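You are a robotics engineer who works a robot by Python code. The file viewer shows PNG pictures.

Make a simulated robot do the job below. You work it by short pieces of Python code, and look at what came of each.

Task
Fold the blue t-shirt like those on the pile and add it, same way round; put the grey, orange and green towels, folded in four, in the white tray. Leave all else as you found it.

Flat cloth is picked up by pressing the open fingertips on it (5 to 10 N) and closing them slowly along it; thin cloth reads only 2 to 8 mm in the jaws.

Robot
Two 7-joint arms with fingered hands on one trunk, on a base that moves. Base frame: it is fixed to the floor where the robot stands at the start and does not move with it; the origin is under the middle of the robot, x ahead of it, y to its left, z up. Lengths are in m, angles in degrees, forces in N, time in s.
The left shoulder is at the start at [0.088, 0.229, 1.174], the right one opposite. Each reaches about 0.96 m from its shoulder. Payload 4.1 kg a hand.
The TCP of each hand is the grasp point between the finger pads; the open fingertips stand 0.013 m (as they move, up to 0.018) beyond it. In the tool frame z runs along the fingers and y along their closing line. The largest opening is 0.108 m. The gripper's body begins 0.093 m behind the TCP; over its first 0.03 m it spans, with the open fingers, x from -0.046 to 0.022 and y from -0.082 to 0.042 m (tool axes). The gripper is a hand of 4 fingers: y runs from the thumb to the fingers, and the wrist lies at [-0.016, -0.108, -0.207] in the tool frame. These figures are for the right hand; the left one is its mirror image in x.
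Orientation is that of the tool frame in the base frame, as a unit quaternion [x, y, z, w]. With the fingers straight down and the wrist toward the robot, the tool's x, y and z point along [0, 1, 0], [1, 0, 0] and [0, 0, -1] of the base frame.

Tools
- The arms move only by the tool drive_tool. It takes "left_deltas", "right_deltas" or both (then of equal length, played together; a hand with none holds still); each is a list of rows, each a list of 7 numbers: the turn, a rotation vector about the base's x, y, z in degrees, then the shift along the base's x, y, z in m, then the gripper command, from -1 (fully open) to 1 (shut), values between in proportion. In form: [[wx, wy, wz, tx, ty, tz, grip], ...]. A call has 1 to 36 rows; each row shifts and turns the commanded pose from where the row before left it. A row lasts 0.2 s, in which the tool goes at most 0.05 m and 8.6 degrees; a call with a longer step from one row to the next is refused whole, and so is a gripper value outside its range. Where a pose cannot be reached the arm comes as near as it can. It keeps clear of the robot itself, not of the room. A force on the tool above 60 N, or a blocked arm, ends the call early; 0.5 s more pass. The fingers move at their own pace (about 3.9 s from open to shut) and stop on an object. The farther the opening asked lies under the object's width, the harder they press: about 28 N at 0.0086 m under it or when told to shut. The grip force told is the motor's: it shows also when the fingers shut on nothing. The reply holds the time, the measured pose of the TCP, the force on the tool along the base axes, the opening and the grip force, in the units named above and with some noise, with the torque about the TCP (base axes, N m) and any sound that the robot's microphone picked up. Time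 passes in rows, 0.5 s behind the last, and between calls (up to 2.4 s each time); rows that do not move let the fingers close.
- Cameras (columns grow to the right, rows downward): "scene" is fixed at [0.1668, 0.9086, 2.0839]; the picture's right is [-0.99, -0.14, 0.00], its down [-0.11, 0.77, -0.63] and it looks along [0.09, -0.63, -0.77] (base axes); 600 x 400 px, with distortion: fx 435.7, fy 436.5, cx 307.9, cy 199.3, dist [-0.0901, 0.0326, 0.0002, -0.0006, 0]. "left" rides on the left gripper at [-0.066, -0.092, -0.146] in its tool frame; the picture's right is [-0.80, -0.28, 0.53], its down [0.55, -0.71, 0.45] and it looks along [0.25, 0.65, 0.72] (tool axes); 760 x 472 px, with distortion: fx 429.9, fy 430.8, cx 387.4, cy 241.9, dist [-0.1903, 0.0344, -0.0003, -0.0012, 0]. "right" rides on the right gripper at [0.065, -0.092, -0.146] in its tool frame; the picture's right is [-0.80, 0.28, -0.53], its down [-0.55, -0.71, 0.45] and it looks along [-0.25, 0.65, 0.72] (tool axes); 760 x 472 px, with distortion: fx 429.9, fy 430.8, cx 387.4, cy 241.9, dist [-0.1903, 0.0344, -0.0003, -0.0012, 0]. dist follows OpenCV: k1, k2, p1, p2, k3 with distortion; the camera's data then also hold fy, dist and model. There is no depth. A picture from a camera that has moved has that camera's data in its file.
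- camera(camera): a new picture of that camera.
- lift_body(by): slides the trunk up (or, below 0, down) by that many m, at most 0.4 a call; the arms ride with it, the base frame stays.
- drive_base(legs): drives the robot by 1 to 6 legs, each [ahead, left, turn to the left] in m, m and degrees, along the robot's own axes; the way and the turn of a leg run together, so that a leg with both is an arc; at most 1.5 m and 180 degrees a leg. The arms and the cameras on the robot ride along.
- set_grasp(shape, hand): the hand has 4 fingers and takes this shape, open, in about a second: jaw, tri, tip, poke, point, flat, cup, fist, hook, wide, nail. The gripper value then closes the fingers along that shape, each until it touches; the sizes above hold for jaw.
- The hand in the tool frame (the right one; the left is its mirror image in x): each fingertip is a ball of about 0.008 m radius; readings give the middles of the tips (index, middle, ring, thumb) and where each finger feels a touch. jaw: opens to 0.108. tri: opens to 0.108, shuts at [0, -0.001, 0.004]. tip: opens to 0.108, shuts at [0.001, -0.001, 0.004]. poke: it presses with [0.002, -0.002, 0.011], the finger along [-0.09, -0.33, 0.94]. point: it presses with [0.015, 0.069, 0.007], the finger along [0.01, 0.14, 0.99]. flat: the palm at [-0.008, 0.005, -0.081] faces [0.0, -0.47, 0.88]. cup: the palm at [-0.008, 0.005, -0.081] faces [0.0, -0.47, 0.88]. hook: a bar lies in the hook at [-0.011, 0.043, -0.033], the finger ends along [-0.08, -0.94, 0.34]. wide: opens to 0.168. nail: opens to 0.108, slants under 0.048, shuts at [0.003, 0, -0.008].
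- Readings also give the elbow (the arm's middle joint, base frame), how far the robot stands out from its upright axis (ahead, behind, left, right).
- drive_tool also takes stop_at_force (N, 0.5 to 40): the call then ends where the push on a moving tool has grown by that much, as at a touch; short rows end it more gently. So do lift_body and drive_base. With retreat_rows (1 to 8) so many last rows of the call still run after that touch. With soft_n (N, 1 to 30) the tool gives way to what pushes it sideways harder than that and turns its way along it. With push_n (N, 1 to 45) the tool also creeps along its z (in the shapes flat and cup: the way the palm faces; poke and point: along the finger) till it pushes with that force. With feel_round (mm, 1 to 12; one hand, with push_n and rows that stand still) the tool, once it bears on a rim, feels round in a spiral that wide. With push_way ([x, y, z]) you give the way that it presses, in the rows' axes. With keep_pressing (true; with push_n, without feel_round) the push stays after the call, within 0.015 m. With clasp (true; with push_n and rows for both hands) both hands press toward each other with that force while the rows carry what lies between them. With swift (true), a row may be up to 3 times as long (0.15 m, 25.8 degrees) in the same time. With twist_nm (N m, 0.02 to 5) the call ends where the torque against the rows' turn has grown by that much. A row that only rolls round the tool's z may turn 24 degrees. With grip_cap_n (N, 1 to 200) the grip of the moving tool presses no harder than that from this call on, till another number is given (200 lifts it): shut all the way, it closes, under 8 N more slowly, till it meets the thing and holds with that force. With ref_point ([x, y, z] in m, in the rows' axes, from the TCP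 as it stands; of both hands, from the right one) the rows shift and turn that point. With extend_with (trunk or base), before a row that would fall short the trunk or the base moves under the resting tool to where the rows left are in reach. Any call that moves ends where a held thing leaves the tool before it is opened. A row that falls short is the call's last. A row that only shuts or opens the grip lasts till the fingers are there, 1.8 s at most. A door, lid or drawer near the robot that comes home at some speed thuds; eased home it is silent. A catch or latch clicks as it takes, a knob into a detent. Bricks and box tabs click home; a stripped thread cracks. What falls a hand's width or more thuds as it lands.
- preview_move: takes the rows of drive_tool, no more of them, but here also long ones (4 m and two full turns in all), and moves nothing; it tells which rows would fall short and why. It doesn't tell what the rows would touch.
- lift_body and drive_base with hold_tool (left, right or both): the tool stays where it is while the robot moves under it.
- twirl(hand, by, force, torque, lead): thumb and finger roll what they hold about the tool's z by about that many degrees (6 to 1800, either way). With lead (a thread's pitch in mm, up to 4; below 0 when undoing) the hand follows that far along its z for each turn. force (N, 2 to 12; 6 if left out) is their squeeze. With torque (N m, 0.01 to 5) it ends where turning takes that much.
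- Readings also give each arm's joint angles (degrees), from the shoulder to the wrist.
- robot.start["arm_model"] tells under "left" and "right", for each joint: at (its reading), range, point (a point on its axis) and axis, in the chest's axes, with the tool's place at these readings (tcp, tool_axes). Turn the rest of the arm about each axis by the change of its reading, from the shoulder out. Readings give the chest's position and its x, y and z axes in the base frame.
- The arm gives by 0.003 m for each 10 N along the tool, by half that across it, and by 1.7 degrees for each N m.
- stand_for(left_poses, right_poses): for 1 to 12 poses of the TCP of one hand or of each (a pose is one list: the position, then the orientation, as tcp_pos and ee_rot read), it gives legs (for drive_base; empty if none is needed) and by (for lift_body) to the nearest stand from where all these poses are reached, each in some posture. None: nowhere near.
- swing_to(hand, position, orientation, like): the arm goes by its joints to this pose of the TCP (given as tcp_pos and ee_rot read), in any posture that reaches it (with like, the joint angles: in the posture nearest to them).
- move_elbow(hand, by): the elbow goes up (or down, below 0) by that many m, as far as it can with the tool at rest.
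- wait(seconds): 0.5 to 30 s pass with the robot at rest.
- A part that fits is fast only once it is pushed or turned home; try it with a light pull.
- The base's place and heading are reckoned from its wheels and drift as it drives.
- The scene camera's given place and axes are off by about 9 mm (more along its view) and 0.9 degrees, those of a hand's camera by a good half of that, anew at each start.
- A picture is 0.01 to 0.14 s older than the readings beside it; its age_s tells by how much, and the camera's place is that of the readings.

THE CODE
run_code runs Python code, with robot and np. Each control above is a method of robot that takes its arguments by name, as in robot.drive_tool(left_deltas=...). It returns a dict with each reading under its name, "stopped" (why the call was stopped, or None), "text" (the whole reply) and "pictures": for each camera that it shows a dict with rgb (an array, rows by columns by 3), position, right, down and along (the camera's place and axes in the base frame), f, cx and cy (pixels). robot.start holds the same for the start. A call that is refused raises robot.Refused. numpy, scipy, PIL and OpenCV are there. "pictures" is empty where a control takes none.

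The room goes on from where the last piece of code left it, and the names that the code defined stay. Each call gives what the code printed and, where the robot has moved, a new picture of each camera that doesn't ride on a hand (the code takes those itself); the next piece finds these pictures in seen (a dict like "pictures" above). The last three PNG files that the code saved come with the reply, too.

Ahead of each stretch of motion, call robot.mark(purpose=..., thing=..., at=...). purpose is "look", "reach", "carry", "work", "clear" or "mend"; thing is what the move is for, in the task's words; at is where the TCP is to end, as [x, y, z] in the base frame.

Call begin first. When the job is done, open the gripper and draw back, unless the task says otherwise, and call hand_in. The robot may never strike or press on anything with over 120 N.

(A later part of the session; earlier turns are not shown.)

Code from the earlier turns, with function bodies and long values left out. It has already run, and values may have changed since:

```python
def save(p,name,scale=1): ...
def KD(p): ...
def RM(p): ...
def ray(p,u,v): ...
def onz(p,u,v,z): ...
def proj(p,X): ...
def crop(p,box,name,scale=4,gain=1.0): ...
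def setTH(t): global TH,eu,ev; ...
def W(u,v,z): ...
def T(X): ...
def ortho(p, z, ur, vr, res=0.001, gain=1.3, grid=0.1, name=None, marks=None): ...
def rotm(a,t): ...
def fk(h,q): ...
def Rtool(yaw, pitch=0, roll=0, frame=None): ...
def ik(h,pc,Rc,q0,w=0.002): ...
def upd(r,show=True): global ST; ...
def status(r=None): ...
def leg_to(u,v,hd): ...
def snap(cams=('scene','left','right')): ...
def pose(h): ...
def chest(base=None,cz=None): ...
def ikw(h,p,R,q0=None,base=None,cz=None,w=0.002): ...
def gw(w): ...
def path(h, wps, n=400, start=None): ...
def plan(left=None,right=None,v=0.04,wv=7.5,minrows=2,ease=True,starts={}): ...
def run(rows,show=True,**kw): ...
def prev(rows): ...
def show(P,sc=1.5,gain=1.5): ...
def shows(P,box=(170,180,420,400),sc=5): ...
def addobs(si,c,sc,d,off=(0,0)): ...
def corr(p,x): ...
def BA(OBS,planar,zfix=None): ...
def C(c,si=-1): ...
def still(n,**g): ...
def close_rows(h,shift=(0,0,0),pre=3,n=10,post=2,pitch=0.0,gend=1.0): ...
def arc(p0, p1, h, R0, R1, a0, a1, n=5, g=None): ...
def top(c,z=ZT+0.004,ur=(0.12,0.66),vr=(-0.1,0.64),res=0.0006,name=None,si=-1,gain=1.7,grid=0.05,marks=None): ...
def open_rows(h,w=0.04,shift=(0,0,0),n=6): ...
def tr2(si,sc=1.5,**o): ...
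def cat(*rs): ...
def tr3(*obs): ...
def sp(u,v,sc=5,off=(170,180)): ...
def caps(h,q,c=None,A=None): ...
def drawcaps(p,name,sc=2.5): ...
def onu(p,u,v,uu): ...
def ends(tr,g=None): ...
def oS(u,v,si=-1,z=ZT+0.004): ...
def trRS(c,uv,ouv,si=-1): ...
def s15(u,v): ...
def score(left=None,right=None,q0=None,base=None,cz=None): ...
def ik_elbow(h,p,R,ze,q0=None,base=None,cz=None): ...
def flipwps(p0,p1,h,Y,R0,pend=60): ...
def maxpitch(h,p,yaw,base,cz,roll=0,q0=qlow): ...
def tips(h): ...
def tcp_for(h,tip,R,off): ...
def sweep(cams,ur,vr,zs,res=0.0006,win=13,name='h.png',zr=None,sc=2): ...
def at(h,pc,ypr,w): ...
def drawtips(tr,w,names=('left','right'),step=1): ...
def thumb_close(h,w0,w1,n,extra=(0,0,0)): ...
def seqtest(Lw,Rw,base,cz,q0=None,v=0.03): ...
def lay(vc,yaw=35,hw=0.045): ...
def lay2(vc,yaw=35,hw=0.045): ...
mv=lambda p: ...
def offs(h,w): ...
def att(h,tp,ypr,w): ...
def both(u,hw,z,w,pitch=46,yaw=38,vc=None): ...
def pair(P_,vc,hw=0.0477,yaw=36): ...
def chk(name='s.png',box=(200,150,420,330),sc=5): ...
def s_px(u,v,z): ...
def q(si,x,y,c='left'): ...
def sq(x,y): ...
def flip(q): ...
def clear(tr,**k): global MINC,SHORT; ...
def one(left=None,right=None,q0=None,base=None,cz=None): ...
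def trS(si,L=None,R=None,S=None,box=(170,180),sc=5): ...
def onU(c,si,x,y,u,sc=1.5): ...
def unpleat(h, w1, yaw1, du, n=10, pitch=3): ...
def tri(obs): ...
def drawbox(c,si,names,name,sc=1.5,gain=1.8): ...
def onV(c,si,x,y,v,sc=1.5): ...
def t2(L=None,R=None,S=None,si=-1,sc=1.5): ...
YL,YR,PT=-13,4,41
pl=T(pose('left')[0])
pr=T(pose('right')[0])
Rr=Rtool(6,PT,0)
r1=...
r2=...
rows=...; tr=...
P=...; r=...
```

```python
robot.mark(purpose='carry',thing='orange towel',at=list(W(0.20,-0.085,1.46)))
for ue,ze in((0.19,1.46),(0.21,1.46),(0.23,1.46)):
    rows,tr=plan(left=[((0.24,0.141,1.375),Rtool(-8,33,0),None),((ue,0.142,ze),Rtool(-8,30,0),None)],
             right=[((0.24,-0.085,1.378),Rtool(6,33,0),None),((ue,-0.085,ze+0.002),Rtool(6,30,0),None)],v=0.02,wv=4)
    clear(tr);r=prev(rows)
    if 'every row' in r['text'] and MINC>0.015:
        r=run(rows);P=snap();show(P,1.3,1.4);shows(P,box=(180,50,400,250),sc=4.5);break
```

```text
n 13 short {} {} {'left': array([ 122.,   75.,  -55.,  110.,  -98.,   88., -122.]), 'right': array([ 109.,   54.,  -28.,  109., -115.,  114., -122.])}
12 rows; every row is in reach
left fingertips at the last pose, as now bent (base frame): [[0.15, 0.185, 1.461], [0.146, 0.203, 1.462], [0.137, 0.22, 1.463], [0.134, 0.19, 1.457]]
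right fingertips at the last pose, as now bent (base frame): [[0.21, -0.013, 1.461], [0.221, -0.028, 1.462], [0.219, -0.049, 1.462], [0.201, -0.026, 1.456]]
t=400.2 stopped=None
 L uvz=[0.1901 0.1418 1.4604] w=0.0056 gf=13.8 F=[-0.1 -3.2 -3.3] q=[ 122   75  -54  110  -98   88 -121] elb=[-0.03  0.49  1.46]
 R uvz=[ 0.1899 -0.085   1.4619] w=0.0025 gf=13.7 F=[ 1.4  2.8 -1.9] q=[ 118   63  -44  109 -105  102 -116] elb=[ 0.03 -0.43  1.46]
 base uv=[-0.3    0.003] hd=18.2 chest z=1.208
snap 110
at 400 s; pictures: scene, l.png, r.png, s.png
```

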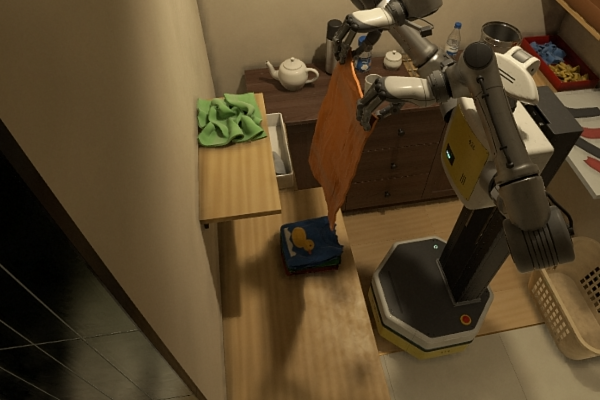

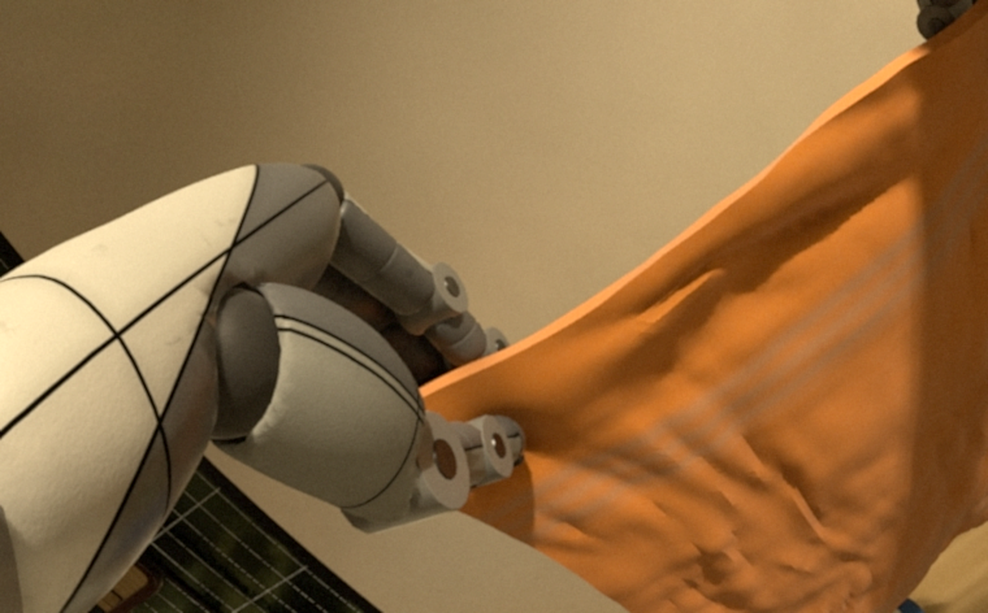

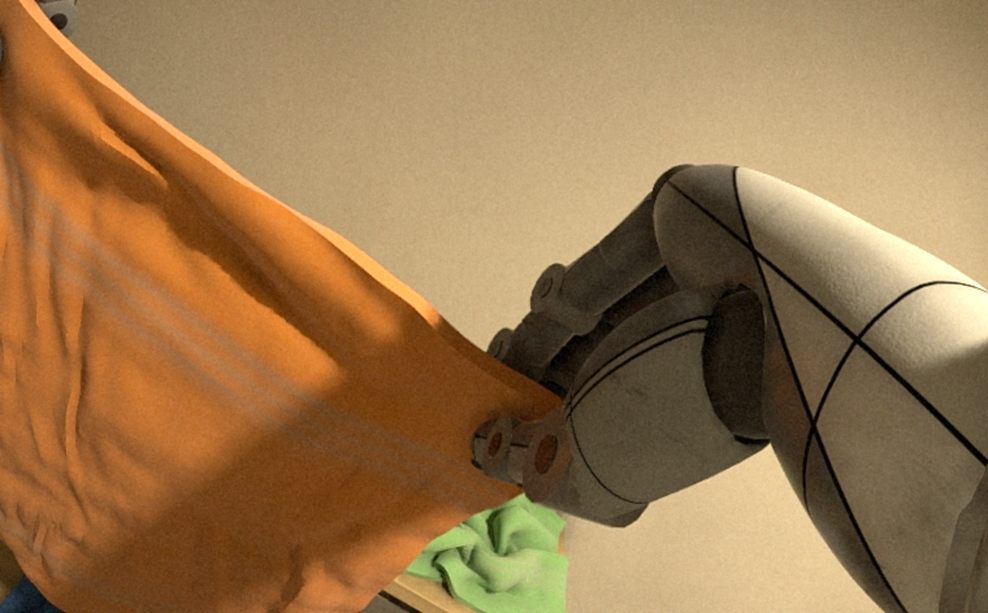

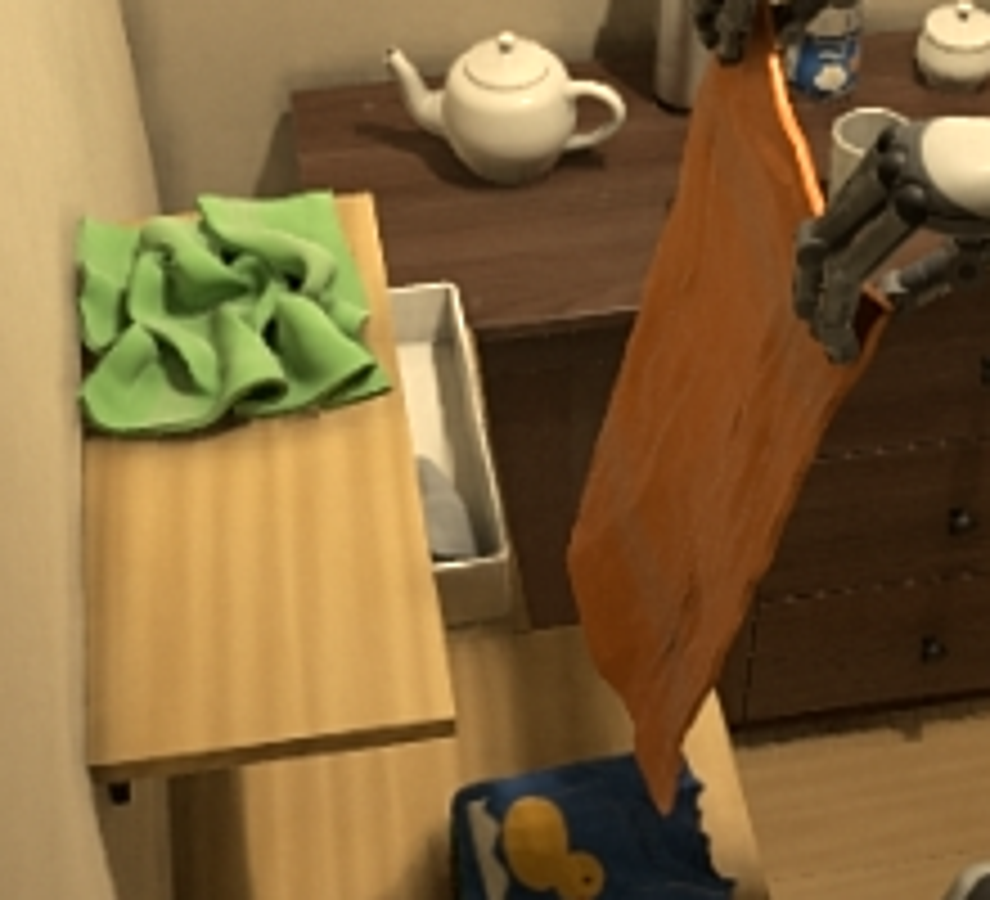

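```python
for nm,(x,y),vs in(('R',(306.7,173.3),(-0.10,-0.115)),('L',(327.8,230.4),(0.15,0.165))):
    print(nm,[onV('scene',-1,x,y,v,sc=1) for v in vs])
def LR(PP,vl,vr,yl=-8,yr=6,g=None):
    return [((u,vl,z),Rtool(yl,p,0),g) for (u,z),p in PP],[((u,vr,z),Rtool(yr,p,0),g) for (u,z),p in PP]
PP=[((0.19,1.46),30),((0.36,1.36),30),((0.45,1.255),30),((0.33,1.11),24),((0.20,0.99),14),((0.25,0.99),12),((0.36,0.93),10),((0.425,0.85),5)]
for bu in(-0.30,-0.33,-0.36):
    Lw,Rw=LR(PP,0.49,0.268);print(bu,end=' ');seqtest(Lw,Rw,(bu,0.38,17.6),1.208)
```

```text
R [array([ 0.287, -0.1  ,  1.041]), array([ 0.285, -0.115,  1.024])]
L [array([0.268, 0.15 , 1.07 ]), array([0.272, 0.165, 1.093])]
-0.3 n 36 short {'right': ((0.017), (5.7), 24)} {} {'left': array([  79.,   18.,  -81.,   59., -124.,   44., -134.]), 'right': array([  35.,   57.,  -34.,   99., -145.,   68., -128.])}
-0.33 n 36 short {'right': ((0.004), (1.4), 24)} {} {'left': array([  79.,   14.,  -79.,   49., -119.,   41., -143.]), 'right': array([  37.,   56.,  -34.,   92., -144.,   66., -132.])}
-0.36 n 36 short {} {} {'left': array([  78.,    9.,  -75.,   35., -114.,   39., -155.]), 'right': array([  60.,   63.,  -69.,   84., -133.,   50., -118.])}
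at 400 s; pictures: none, as the robot has not moved
```

```python
robot.mark(purpose='carry',thing='orange towel',at=list(W(0.16,0.27,1.46)))
r=robot.drive_base(legs=[leg_to(-0.335,0.365,17.6)]);upd(r)
P=snap();shows(P,box=(200,120,440,400),sc=3.5)
```

```text
t=403.5 stopped=None
 L uvz=[0.1548 0.5047 1.4603] w=0.0050 gf=14.5 F=[ 0.7 -3.6 -2.6] q=[ 122   75  -54  110  -98   88 -121] elb=[-0.07  0.85  1.46]
 R uvz=[0.1527 0.2779 1.4619] w=0.0029 gf=13.7 F=[-0.3  1.8 -0.9] q=[ 118   63  -44  109 -106  102 -116] elb=[-0.01 -0.06  1.46]
 base uv=[-0.334  0.368] hd=17.8 chest z=1.208
snap 111
at 404 s; pictures: scene, s.png
```

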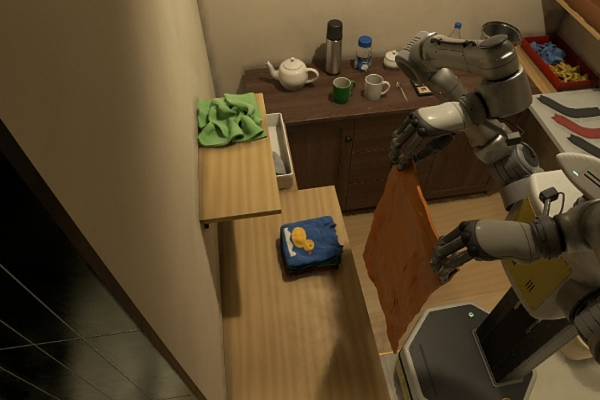

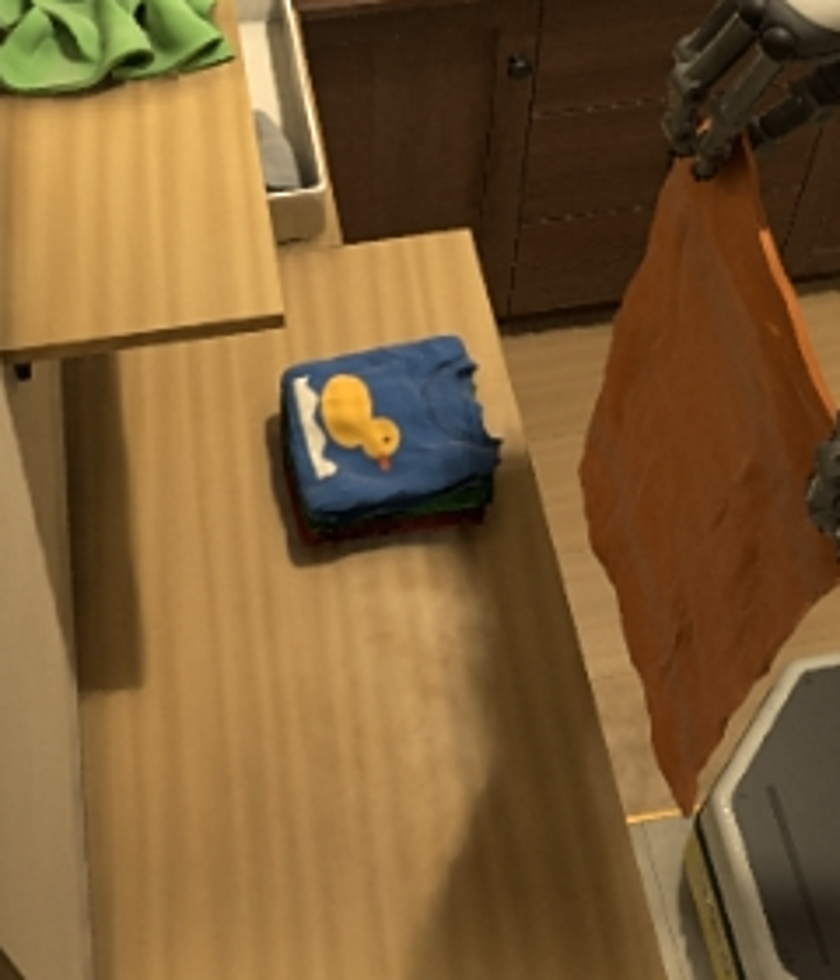

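```python
robot.mark(purpose='work',thing='orange towel',at=list(W(0.215,0.27,1.0)))
PP=[((0.33,1.39),30),((0.46,1.29),30),((0.478,1.245),30),((0.44,1.20),28),((0.33,1.10),22),((0.22,1.0),11)]
Lw,Rw=LR(PP,0.492,0.27)
rows,tr=plan(left=Lw,right=Rw,v=0.024,wv=4);clear(tr);r=prev(rows)
if 'every row' in r['text'] and MINC>0.015:
    r=run(rows);P=snap();show(P,1.3,1.4);top('scene',z=0.819,ur=(0.12,0.66),vr=(0.0,0.64))
```

```text
n 35 short {} {} {'left': array([  80.,   62.,  -73.,  128., -135.,   75.,  -97.]), 'right': array([  73.,   55.,  -64.,  127., -137.,   85.,  -99.])}
34 rows; every row is in reach
left fingertips at the last pose, as now bent (base frame): [[0.072, 0.528, 0.997], [0.068, 0.547, 0.999], [0.06, 0.562, 1.001], [0.056, 0.532, 0.998]]
right fingertips at the last pose, as now bent (base frame): [[0.131, 0.335, 0.997], [0.142, 0.32, 0.997], [0.14, 0.299, 1.0], [0.121, 0.321, 0.996]]
t=412.3 stopped=None
 L uvz=[0.2199 0.4916 0.9997] w=0.0043 gf=14.3 F=[-0.9 -0.3 -0.9] q=[  80   62  -73  128 -135   76  -97] elb=[0.05 0.85 1.26]
 R uvz=[0.2199 0.2698 0.9996] w=0.0016 gf=13.9 F=[2.  0.8 0.7] q=[  74   56  -64  127 -137   85  -99] elb=[ 0.06 -0.09  1.22]
 base uv=[-0.334  0.368] hd=17.8 chest z=1.207
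snap 112
at 413 s; pictures: scene, l.png, r.png, top_scene.png
```

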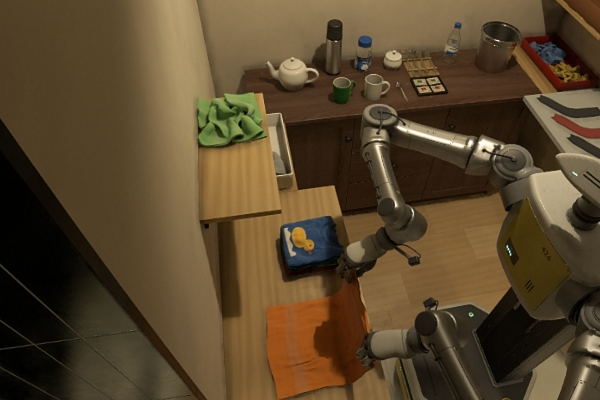

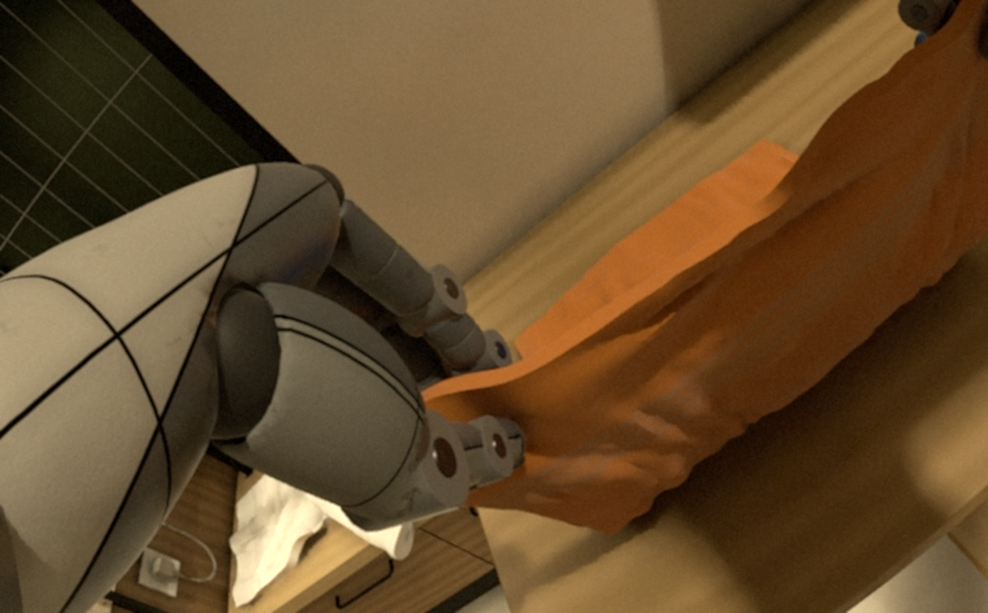

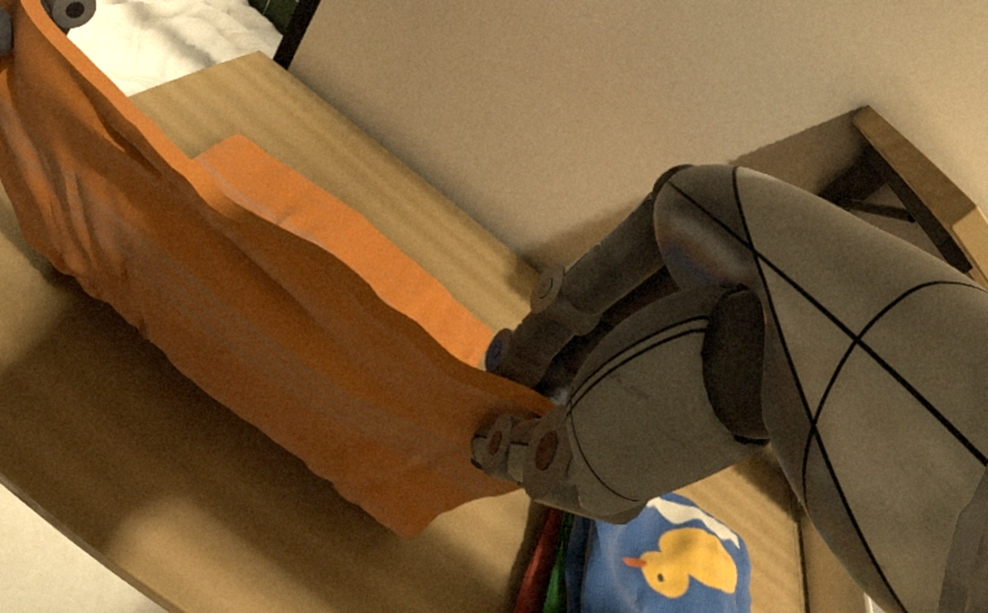

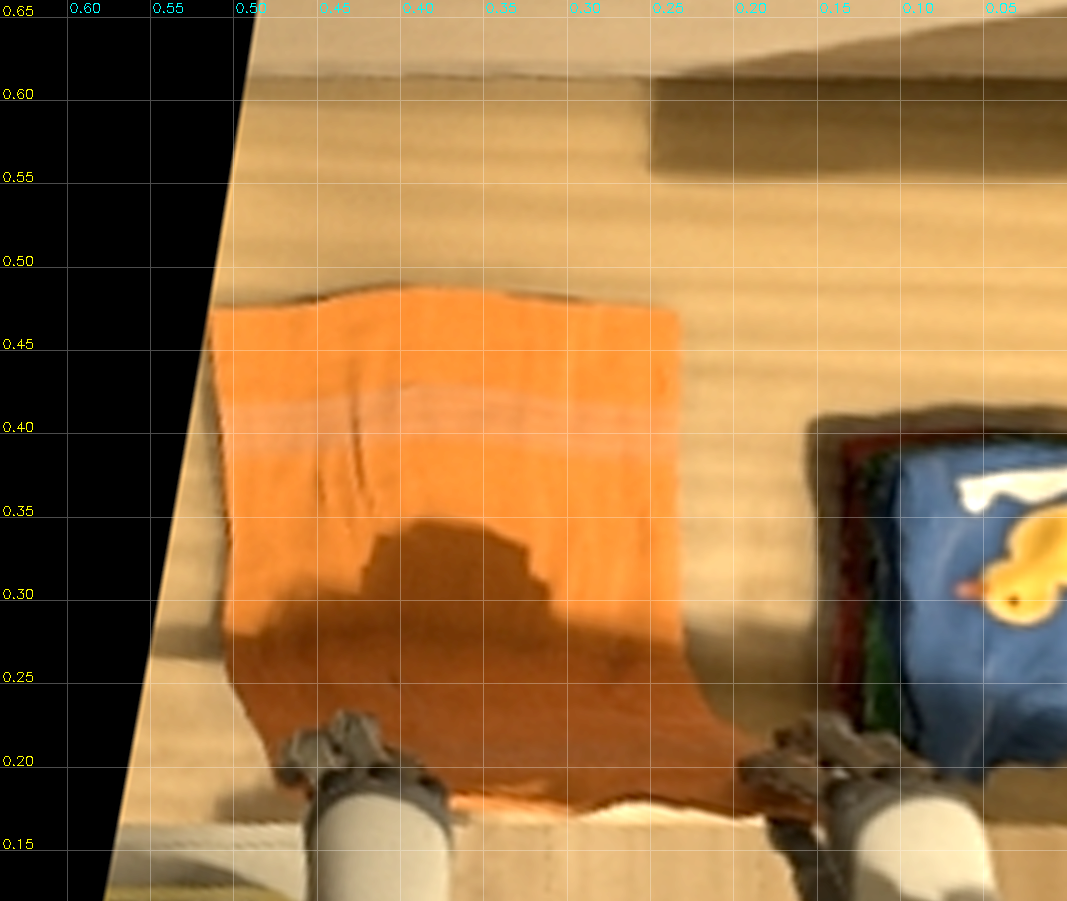

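```python
print(T(onz(C('right',-1),238/1.3,135/1.3,0.82)).round(3),T(onz(C('left',-1),765/1.3,140/1.3,0.82)).round(3))
robot.mark(purpose='work',thing='orange towel',at=list(W(0.445,0.262,0.84)))
PP=[((0.29,0.98),10),((0.37,0.93),8),((0.42,0.878),5),((0.432,0.858),3)]
Lw,Rw=LR(PP,0.486,0.263,-6,4)
rows,tr=plan(left=Lw,right=Rw,v=0.018,wv=4);clear(tr);r=prev(rows)
if 'every row' in r['text'] and MINC>0.015:
    r=run(rows);P=snap();show(P,1.3,1.4);top('scene',z=0.822,ur=(0.12,0.6),vr=(0.05,0.64))
```

```text
[0.467 0.518 0.82 ] [0.469 0.239 0.82 ]
n 18 short {} {('right', 'shelf'): ((0.051), 'fore', 17)} {'left': array([  73.,   41.,  -78.,   70., -125.,   49., -127.]), 'right': array([  69.,   38.,  -69.,   71., -132.,   55., -127.])}
17 rows; every row is in reach
left fingertips at the last pose, as now bent (base frame): [[0.276, 0.587, 0.854], [0.271, 0.605, 0.856], [0.262, 0.621, 0.859], [0.259, 0.591, 0.857]]
right fingertips at the last pose, as now bent (base frame): [[0.335, 0.392, 0.854], [0.346, 0.376, 0.853], [0.344, 0.356, 0.858], [0.324, 0.379, 0.854]]
t=416.6 stopped=None
 L uvz=[0.4318 0.4858 0.8582] w=0.0036 gf=14.0 F=[-0.9 -1.2 -1.8] q=[  74   41  -79   72 -125   48 -126] elb=[0.1  0.75 1.17]
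 R uvz=[0.4315 0.2624 0.8572] w=0.0016 gf=14.0 F=[0.1 1.1 0.6] q=[  70   39  -70   72 -132   55 -126] elb=[ 0.1  -0.01  1.14]
 base uv=[-0.334  0.368] hd=17.8 chest z=1.206
snap 113
at 417 s; pictures: scene, l.png, r.png, top_scene.png
```

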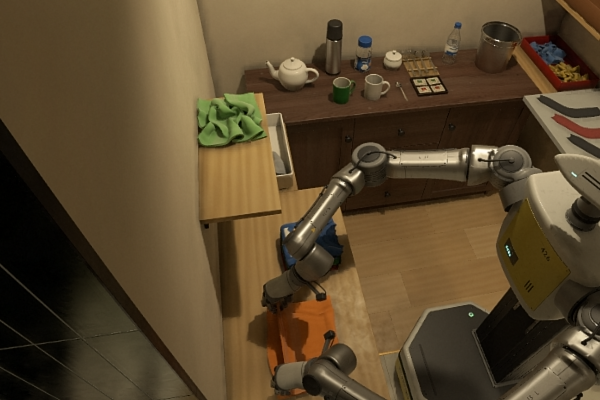

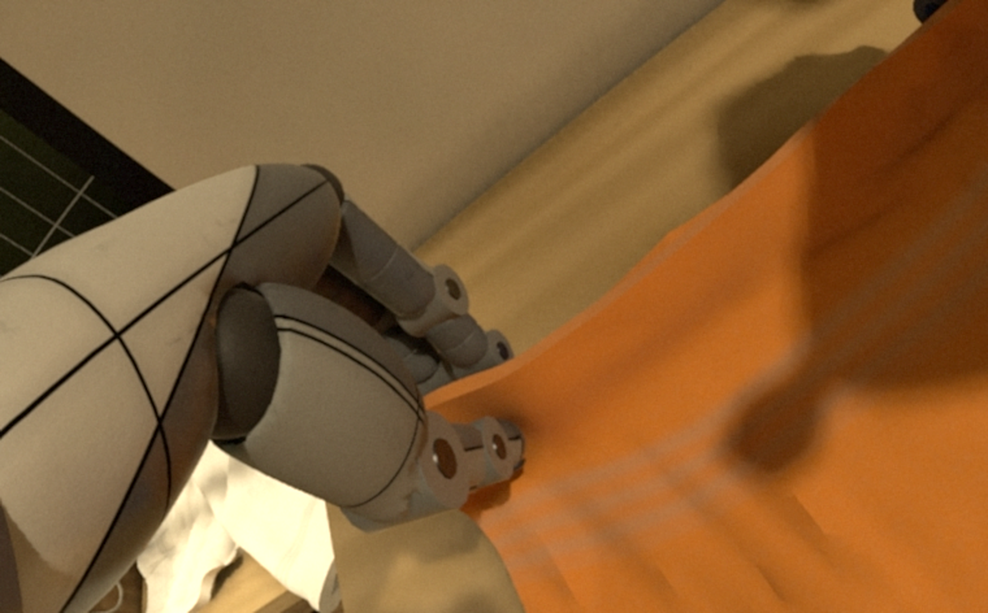

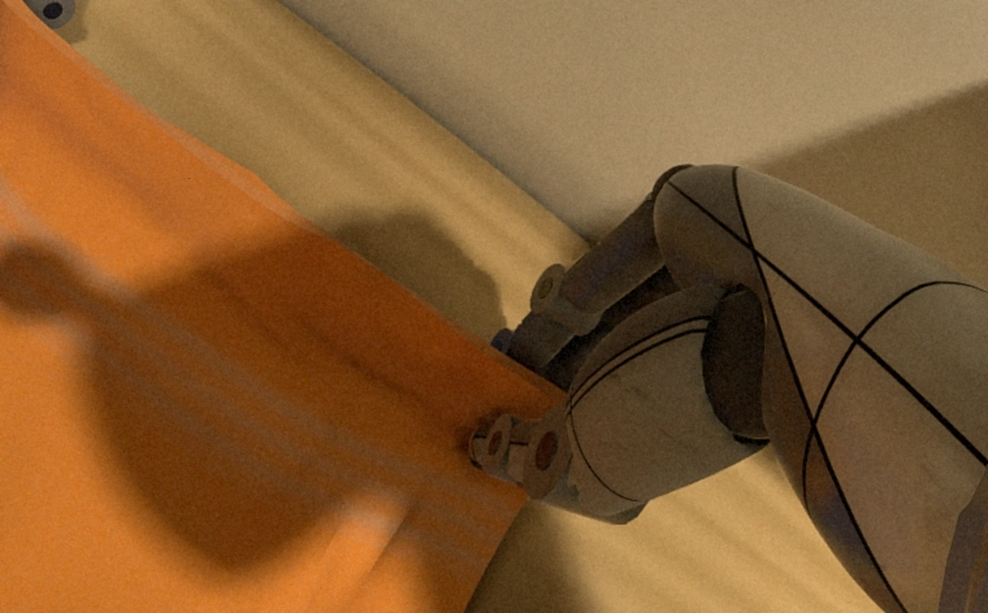

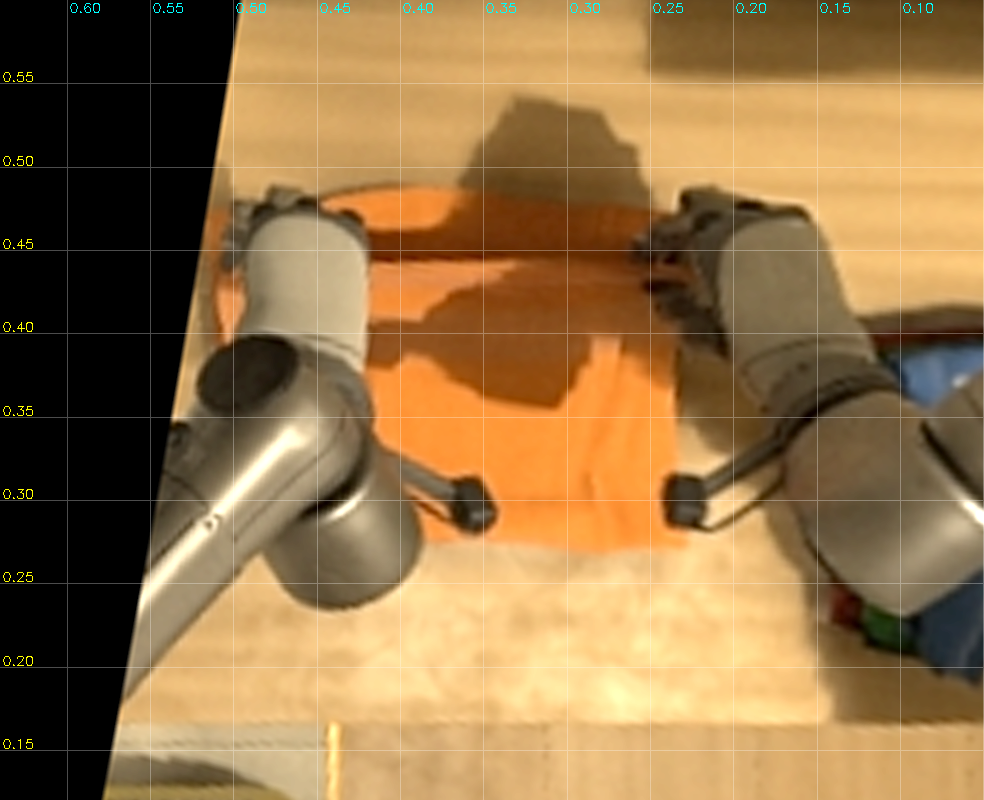

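```python
Lw,Rw=LR([((0.449,0.841),2)],0.486,0.263,-6,4)
r0,tr0=plan(left=Lw,right=Rw,v=0.01,wv=4,ease=False)
Lw,Rw=LR([((0.466,0.843),3)],0.485,0.264,-6,4,gw(0.044))
r1,tr1=plan(left=Lw,right=Rw,minrows=8,ease=False,starts=ends(tr0,1))
for k in r1:
    for x in r1[k]: x[6]=gw(0.044)
g=gw(0.05)
r2,tr2_=plan(left=[((0.466,0.487,0.875),Rtool(-6,6,0),g),((0.42,0.55,0.93),Rtool(-3,12,0),g)],right=[((0.466,0.265,0.875),Rtool(2,7,0),g),((0.425,0.285,0.91),Rtool(-15,8,0),gw(0.06))],v=0.022,wv=6,starts=ends(tr1,gw(0.044)))
rows=cat(r0,r1,r2)
tr={h:(np.r_[tr0[h][0],tr1[h][0],tr2_[h][0]],np.r_[tr0[h][1],tr1[h][1],tr2_[h][1]]) for h in tr0}
clear(tr);r=prev(rows)
if 'every row' in r['text'] and MINC>0.015:
    r=run(rows);P=snap();top('left',z=0.824,ur=(0.18,0.6),vr=(0.15,0.64));top('right',z=0.824,ur=(0.18,0.6),vr=(0.15,0.64));top('scene',z=0.824,ur=(0.18,0.6),vr=(0.15,0.64))
```

```text
n 22 short {} {('right', 'shelf'): ((0.041), 'fore', 15), 'arms': ((0.055), 'cam', 'cam', 16)} {'left': array([  75.,   54.,  -77.,   88., -134.,   51., -116.]), 'right': array([  75.,   35.,  -69.,   78., -142.,   75., -102.])}
19 rows; every row is in reach
left fingertips at the last pose, as now bent (base frame): [[0.245, 0.644, 0.927], [0.24, 0.663, 0.929], [0.23, 0.678, 0.931], [0.229, 0.648, 0.927]]
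right fingertips at the last pose, as now bent (base frame): [[0.326, 0.41, 0.907], [0.331, 0.392, 0.907], [0.322, 0.374, 0.911], [0.312, 0.401, 0.906]]
t=421.8 stopped=None
 L uvz=[0.4203 0.5502 0.9301] w=0.0493 gf=0.0 F=[-0.5  0.4 -1.2] q=[  76   54  -78   88 -135   51 -114] elb=[0.07 0.82 1.22]
 R uvz=[0.4251 0.2862 0.9105] w=0.0583 gf=0.1 F=[ 0.7  0.2 -1.3] q=[  75   35  -69   78 -143   76 -102] elb=[0.12 0.02 1.17]
 base uv=[-0.334  0.368] hd=17.8 chest z=1.209
snap 114
at 422 s; pictures: scene, top_left.png, top_right.png, top_scene.png
```

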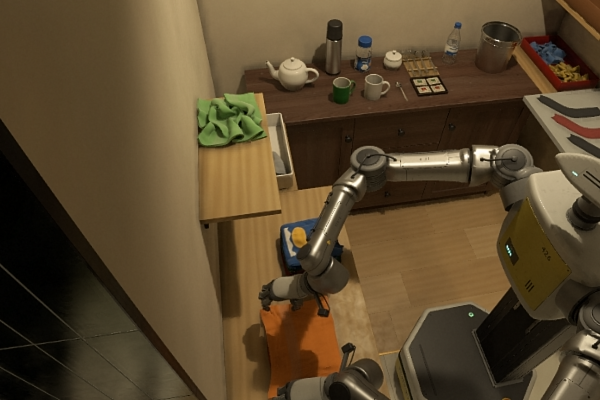

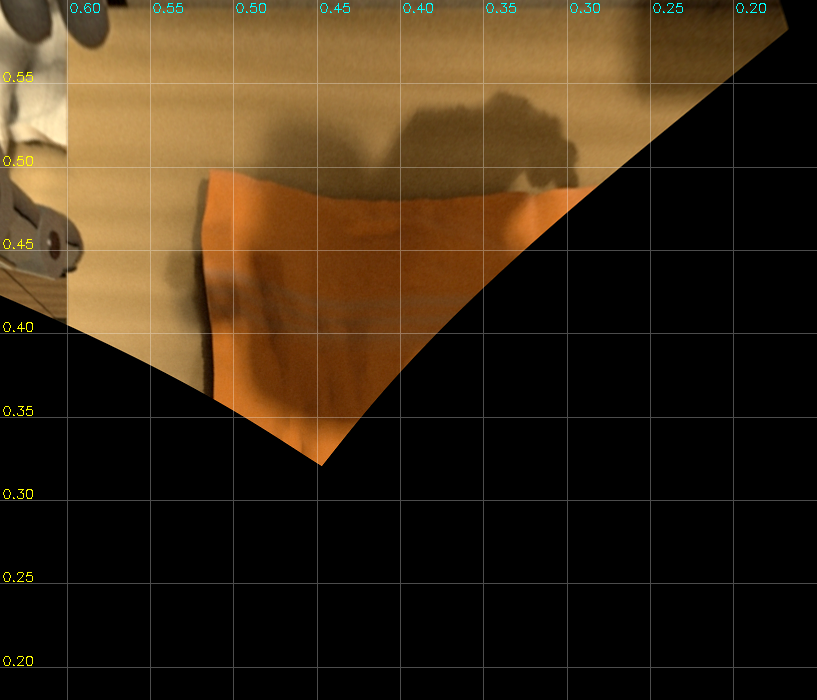

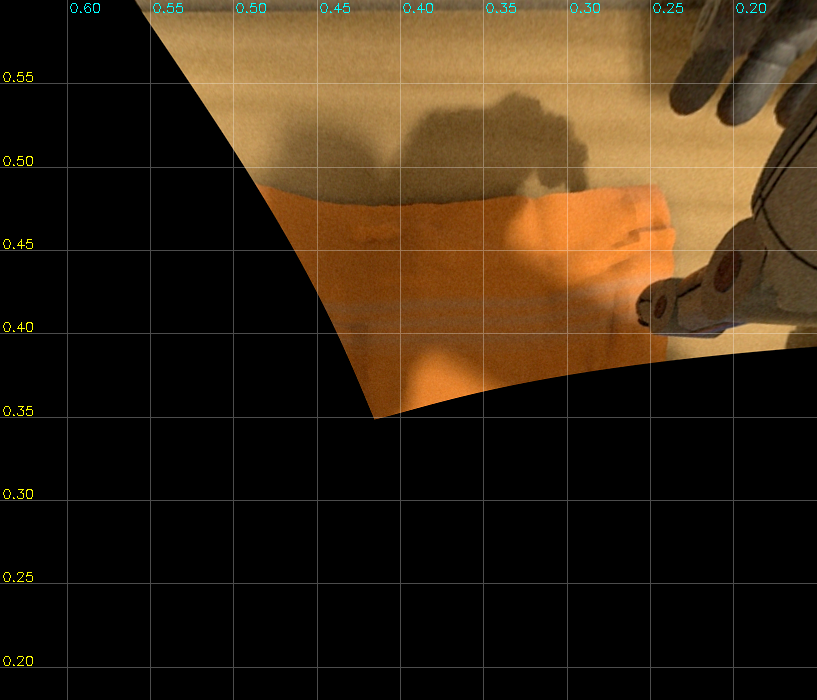

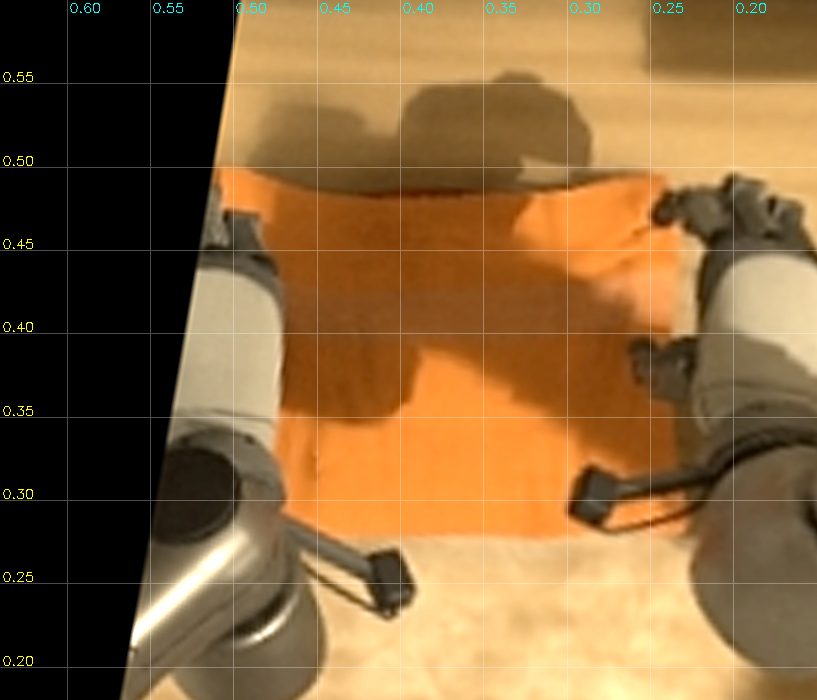

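```python
Lp=((0.30,0.68,1.0),(0,15,0))
for b,cz in(((-0.334,0.368,17.8),1.208),((-0.334,0.368,17.8),1.15),((-0.29,0.42,17.8),1.208)):
    print(b,cz)
    print(' pinch',end=' ');one(right=((0.385,0.375,0.835),(-90,1,0)),left=Lp,base=b,cz=cz)
    print(' up',end=' ');one(right=((0.30,0.43,0.97),(-90,-10,0)),left=Lp,base=b,cz=cz)
    print(' end',end=' ');one(right=((0.26,0.26,0.85),(-90,-25,0)),left=Lp,base=b,cz=cz)
    print(' upB',end=' ');one(right=((0.30,0.29,0.97),(-90,10,0)),left=Lp,base=b,cz=cz)
    print(' endB',end=' ');one(right=((0.28,0.46,0.85),(-90,20,0)),left=Lp,base=b,cz=cz)
```

```text
(-0.334, 0.368, 17.8) 1.208
 pinch n 1 short {} {} {'left': array([  81.,   56.,  -76.,   99., -130.,   49., -120.]), 'right': array([  73.,   27.,  -73.,   47., -121.,  108.,  -40.])}
 up n 1 short {} {} {'left': array([  81.,   56.,  -76.,   99., -130.,   49., -120.]), 'right': array([ 83.,  37., -74.,  74., -99., 112., -21.])}
 end n 1 short {} {('right', 'pile'): ((0.044), 'palm', 0)} {'left': array([  81.,   56.,  -76.,   99., -130.,   49., -120.]), 'right': array([  55.,   64.,  -64.,  100., -106.,   92.,  -25.])}
 upB n 1 short {} {} {'left': array([  81.,   56.,  -76.,   99., -130.,   49., -120.]), 'right': array([ 91.,  46., -97.,  82., -94., 114., -22.])}
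 endB n 1 short {} {'arms': ((-0.003), 'fing', 'wrist', 0)} {'left': array([  81.,   56.,  -76.,   99., -130.,   49., -120.]), 'right': array([  87.,    6., -111.,   38.,  -90.,  114.,  -29.])}
(-0.334, 0.368, 17.8) 1.15
 pinch n 1 short {} {} {'left': array([  85.,   58.,  -74.,   99., -123.,   52., -124.]), 'right': array([  80.,   31.,  -81.,   51., -111.,  110.,  -38.])}
 up n 1 short {} {} {'left': array([  85.,   58.,  -74.,   99., -123.,   52., -124.]), 'right': array([ 89.,  39., -77.,  74., -93., 114., -22.])}
 end n 1 short {} {('right', 'pile'): ((0.044), 'palm', 0)} {'left': array([  85.,   58.,  -74.,   99., -123.,   52., -124.]), 'right': array([  62.,   67.,  -66.,  103., -100.,   94.,  -24.])}
 upB n 1 short {} {} {'left': array([  85.,   58.,  -74.,   99., -123.,   52., -124.]), 'right': array([  99.,   48., -102.,   83.,  -88.,  114.,  -24.])}
 endB n 1 short {} {'arms': ((-0.003), 'fing', 'wrist', 0)} {'left': array([  85.,   58.,  -74.,   99., -123.,   52., -124.]), 'right': array([  95.,   10., -116.,   45.,  -81.,  114.,  -28.])}
(-0.29, 0.42, 17.8) 1.208
 pinch n 1 short {} {} {'left': array([  81.,   54.,  -75.,  111., -136.,   59., -110.]), 'right': array([  70.,   38.,  -77.,   67., -116.,  110.,  -31.])}
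 up n 1 short {} {} {'left': array([  81.,   54.,  -75.,  111., -136.,   59., -110.]), 'right': array([ 78.,  45., -72.,  90., -98., 114., -14.])}
 end n 1 short {} {('right', 'pile'): ((0.044), 'palm', 0)} {'left': array([  81.,   54.,  -75.,  111., -136.,   59., -110.]), 'right': array([  52.,   73.,  -67.,  110., -105.,   87.,  -23.])}
 upB n 1 short {} {} {'left': array([  81.,   54.,  -75.,  111., -136.,   59., -110.]), 'right': array([ 89.,  55., -97.,  97., -94., 114., -16.])}
 endB n 1 short {} {'arms': ((-0.008), 'fing', 'wrist', 0)} {'left': array([  81.,   54.,  -75.,  111., -136.,   59., -110.]), 'right': array([  86.,   18., -107.,   62.,  -89.,  114.,  -14.])}
at 422 s; pictures: none, as the robot has not moved
```

```python
robot.mark(purpose='reach',thing='orange towel',at=list(W(0.385,0.375,0.84)))
rows,tr=plan(right=[((0.40,0.34,0.90),Rtool(-58,3,0),gw(0.095)),((0.385,0.375,0.865),Rtool(-90,0.5,0),-1),((0.385,0.375,0.843),Rtool(-90,0.5,0),-1)],
             left=[((0.36,0.65,0.965),Rtool(-12,12,0),None),((0.33,0.68,0.98),Rtool(-20,12,0),None),(None,None,None)],v=0.03,wv=7)
clear(tr);r=prev(rows)
if MINC>0.015 and 'every row' in r['text']:
    r=run(rows);P=snap();show(P,1.3,1.4);print(np.round(tips('right'),3))
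```

```text
n 15 short {'right': ((0.004), (1.3), 14)} {} {'left': array([  74.,   81.,  -84.,   98., -103.,   26., -155.]), 'right': array([  83.,   -8.,  -38.,    7., -163.,   98.,  -62.])}
14 rows; right hand would fall short: row 13 (row 13: the arm is stretched; short by 0.013 m and 2.0 degrees; the last pose is in reach with the trunk moved by -0.05 m; with extend_with the robot looks for a place from which the rows are in reach)
left fingertips at the last pose, as now bent (base frame): [[0.141, 0.737, 0.982], [0.142, 0.756, 0.983], [0.142, 0.774, 0.986], [0.077, 0.752, 0.97]]
right fingertips at the last pose, as now bent (base frame): [[0.274, 0.441, 0.839], [0.257, 0.435, 0.839], [0.239, 0.429, 0.843], [0.239, 0.507, 0.839]]
at 422 s; pictures: scene
```

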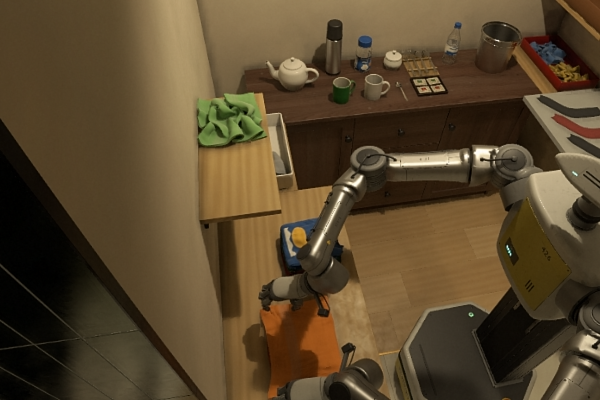

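```python
Qp={'right':np.array([80,25,-80,60,-110,110,-32.])};Qe={'right':np.array([45,60,-50,125,-155,75,-110.])}
for b,cz in(((-0.334,0.368,0),1.14),((-0.30,0.40,0),1.15),((-0.30,0.45,0),1.15),((-0.30,0.45,0),1.208),((-0.28,0.50,0),1.208),((-0.30,0.55,-10),1.208)):
    print(b,cz)
    print(' pinch',end=' ');one(right=((0.385,0.375,0.835),(-90,1,0)),base=b,cz=cz,q0=Qp)
    print(' up',end=' ');one(right=((0.31,0.43,0.97),(-90,-10,0)),base=b,cz=cz,q0=Qp)
    print(' end',end=' ');one(right=((0.28,0.26,0.85),(-90,-25,0)),base=b,cz=cz,q0=Qp)
    print(' edge',end=' ');one(right=((0.135,0.32,0.815),(0,35,0)),base=b,cz=cz,q0=Qe)
```

```text
(-0.334, 0.368, 0) 1.14
 pinch n 1 short {} {'arms': ((0.002), 'palm', 'wrist', 0)} {'right': array([  88.,   -7.,  -36.,    7., -163.,  103.,  -64.])}
 up n 1 short {} {'arms': ((0.04), 'cam', 'palm', 0)} {'right': array([  97.,   12.,  -74.,   48., -102.,  114.,  -39.])}
 end n 1 short {} {('right', 'pile'): ((0.044), 'palm', 0)} {'right': array([  74.,   41.,  -69.,   83., -104.,   98.,  -35.])}
 edge n 1 short {} {} {'right': array([  99.,    8., -123.,  130., -154.,  114.,  -23.])}
(-0.3, 0.4, 0) 1.15
 pinch n 1 short {} {'arms': ((-0.011), 'cam', 'wrist', 0)} {'right': array([  86.,    9.,  -82.,   38., -114.,  107.,  -47.])}
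 up n 1 short {} {} {'right': array([ 94.,  19., -75.,  63., -98., 114., -30.])}
 end n 1 short {} {('right', 'pile'): ((0.044), 'palm', 0)} {'right': array([  71.,   47.,  -69.,   92., -104.,   97.,  -32.])}
 edge n 1 short {} {} {'right': array([ 104.,   -5., -135.,  132., -145.,  114.,   -2.])}
(-0.3, 0.45, 0) 1.15
 pinch n 1 short {} {'arms': ((0.025), 'cam', 'wrist', 0)} {'right': array([  84.,   17.,  -82.,   48., -114.,  107.,  -45.])}
 up n 1 short {} {} {'right': array([ 92.,  26., -75.,  71., -98., 114., -30.])}
 end n 1 short {} {('right', 'pile'): ((0.044), 'palm', 0)} {'right': array([  69.,   54.,  -69.,   94., -103.,   95.,  -37.])}
 edge n 1 short {} {} {'right': array([ 103.,   -7., -145.,  135., -146.,  114.,    9.])}
(-0.3, 0.45, 0) 1.208
 pinch n 1 short {} {'arms': ((0.025), 'cam', 'wrist', 0)} {'right': array([  80.,   13.,  -84.,   43., -116.,  102.,  -45.])}
 up n 1 short {} {} {'right': array([  86.,   24.,  -73.,   71., -104.,  112.,  -30.])}
 end n 1 short {} {('right', 'pile'): ((0.044), 'palm', 0)} {'right': array([  66.,   51.,  -72.,   91., -107.,   90.,  -37.])}
 edge n 1 short {'right': ((0.002), (1.2), 0)} {} {'right': array([  94.,   -5., -146.,  128., -151.,  114.,    3.])}
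(-0.28, 0.5, 0) 1.208
 pinch n 1 short {} {} {'right': array([  78.,   23.,  -84.,   57., -116.,  103.,  -41.])}
 up n 1 short {} {} {'right': array([  83.,   32.,  -73.,   81., -103.,  113.,  -27.])}
 end n 1 short {} {('right', 'pile'): ((0.044), 'palm', 0)} {'right': array([  63.,   59.,  -73.,   96., -106.,   87.,  -39.])}
 edge n 1 short {'right': ((0.014), (10.2), 0)} {} {'right': array([ -28.,   20.,   -5.,  134., -163.,   33., -171.])}
(-0.3, 0.55, -10) 1.208
 pinch n 1 short {} {'arms': ((0.012), 'cam', 'wrist', 0)} {'right': array([  82.,   11.,  -85.,   39., -119.,   98.,  -54.])}
 up n 1 short {} {'arms': ((0.056), 'cam', 'flange', 0)} {'right': array([  87.,   24.,  -75.,   71., -107.,  109.,  -40.])}
 end n 1 short {} {('right', 'pile'): ((0.044), 'palm', 0)} {'right': array([  68.,   48.,  -73.,   82., -107.,   87.,  -52.])}
 edge n 1 short {'right': ((0.008), (6.2), 0)} {} {'right': array([ -16.,   24.,  -10.,  129., -163.,   36., -171.])}
at 422 s; pictures: none, as the robot has not moved
```

```python
robot.mark(purpose='reach',thing='orange towel',at=list(W(0.385,0.375,0.84)))
r=robot.drive_base(legs=[leg_to(-0.288,0.462,17.6)]);upd(r)
rows,tr=plan(right=[((0.41,0.378,0.90),Rtool(-58,3,0),gw(0.095)),((0.385,0.375,0.865),Rtool(-90,0.5,0),-1),((0.385,0.375,0.843),Rtool(-90,0.5,0),-1)],
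             left=[((0.40,0.70,0.965),Rtool(-12,12,0),None),((0.36,0.71,0.98),Rtool(-20,12,0),None),(None,None,None)],v=0.03,wv=7)
clear(tr);r=prev(rows)
if MINC>0.015 and 'every row' in r['text']:
    r=run(rows);P=snap();show(P,1.3,1.4);print(np.round(tips('right'),3))
```

```text
t=423.6 stopped=None
 L uvz=[0.4655 0.6423 0.9304] w=0.0493 gf=0.1 F=[-0.6 -1.1 -0.9] q=[  76   54  -78   88 -135   51 -114] elb=[0.12 0.92 1.22]
 R uvz=[0.4698 0.378  0.9111] w=0.0583 gf=0.0 F=[-0.5 -0.4 -0.2] q=[  74   35  -69   79 -143   76 -102] elb=[0.16 0.11 1.17]
 base uv=[-0.294  0.461] hd=17.6 chest z=1.209
n 15 short {} {} {'left': array([  76.,   77.,  -81.,  106., -119.,   34., -136.]), 'right': array([  72.,   17.,  -65.,   53., -134.,  112.,  -47.])}
14 rows; every row is in reach
left fingertips at the last pose, as now bent (base frame): [[0.161, 0.775, 0.981], [0.162, 0.794, 0.983], [0.162, 0.812, 0.985], [0.097, 0.79, 0.97]]
right fingertips at the last pose, as now bent (base frame): [[0.274, 0.441, 0.839], [0.256, 0.435, 0.839], [0.239, 0.429, 0.843], [0.239, 0.507, 0.839]]
t=427.4 stopped=None
 L uvz=[0.3608 0.7108 0.9797] w=0.0493 gf=0.0 F=[-0.8 -0.2 -1.1] q=[  76   77  -81  107 -120   35 -134] elb=[0.01 1.01 1.27]
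 R uvz=[0.3848 0.3748 0.8429] w=0.1064 gf=0.0 F=[-0.1 -0.2  0.3] q=[  80   19  -83   52 -116  104  -41] elb=[0.18 0.23 1.16]
 base uv=[-0.294  0.461] hd=17.6 chest z=1.209
snap 115
[[0.394 0.312 0.84 ]
 [0.374 0.313 0.84 ]
 [0.359 0.313 0.843]
 [0.378 0.436 0.84 ]]
at 427 s; pictures: scene, l.png, r.png
```

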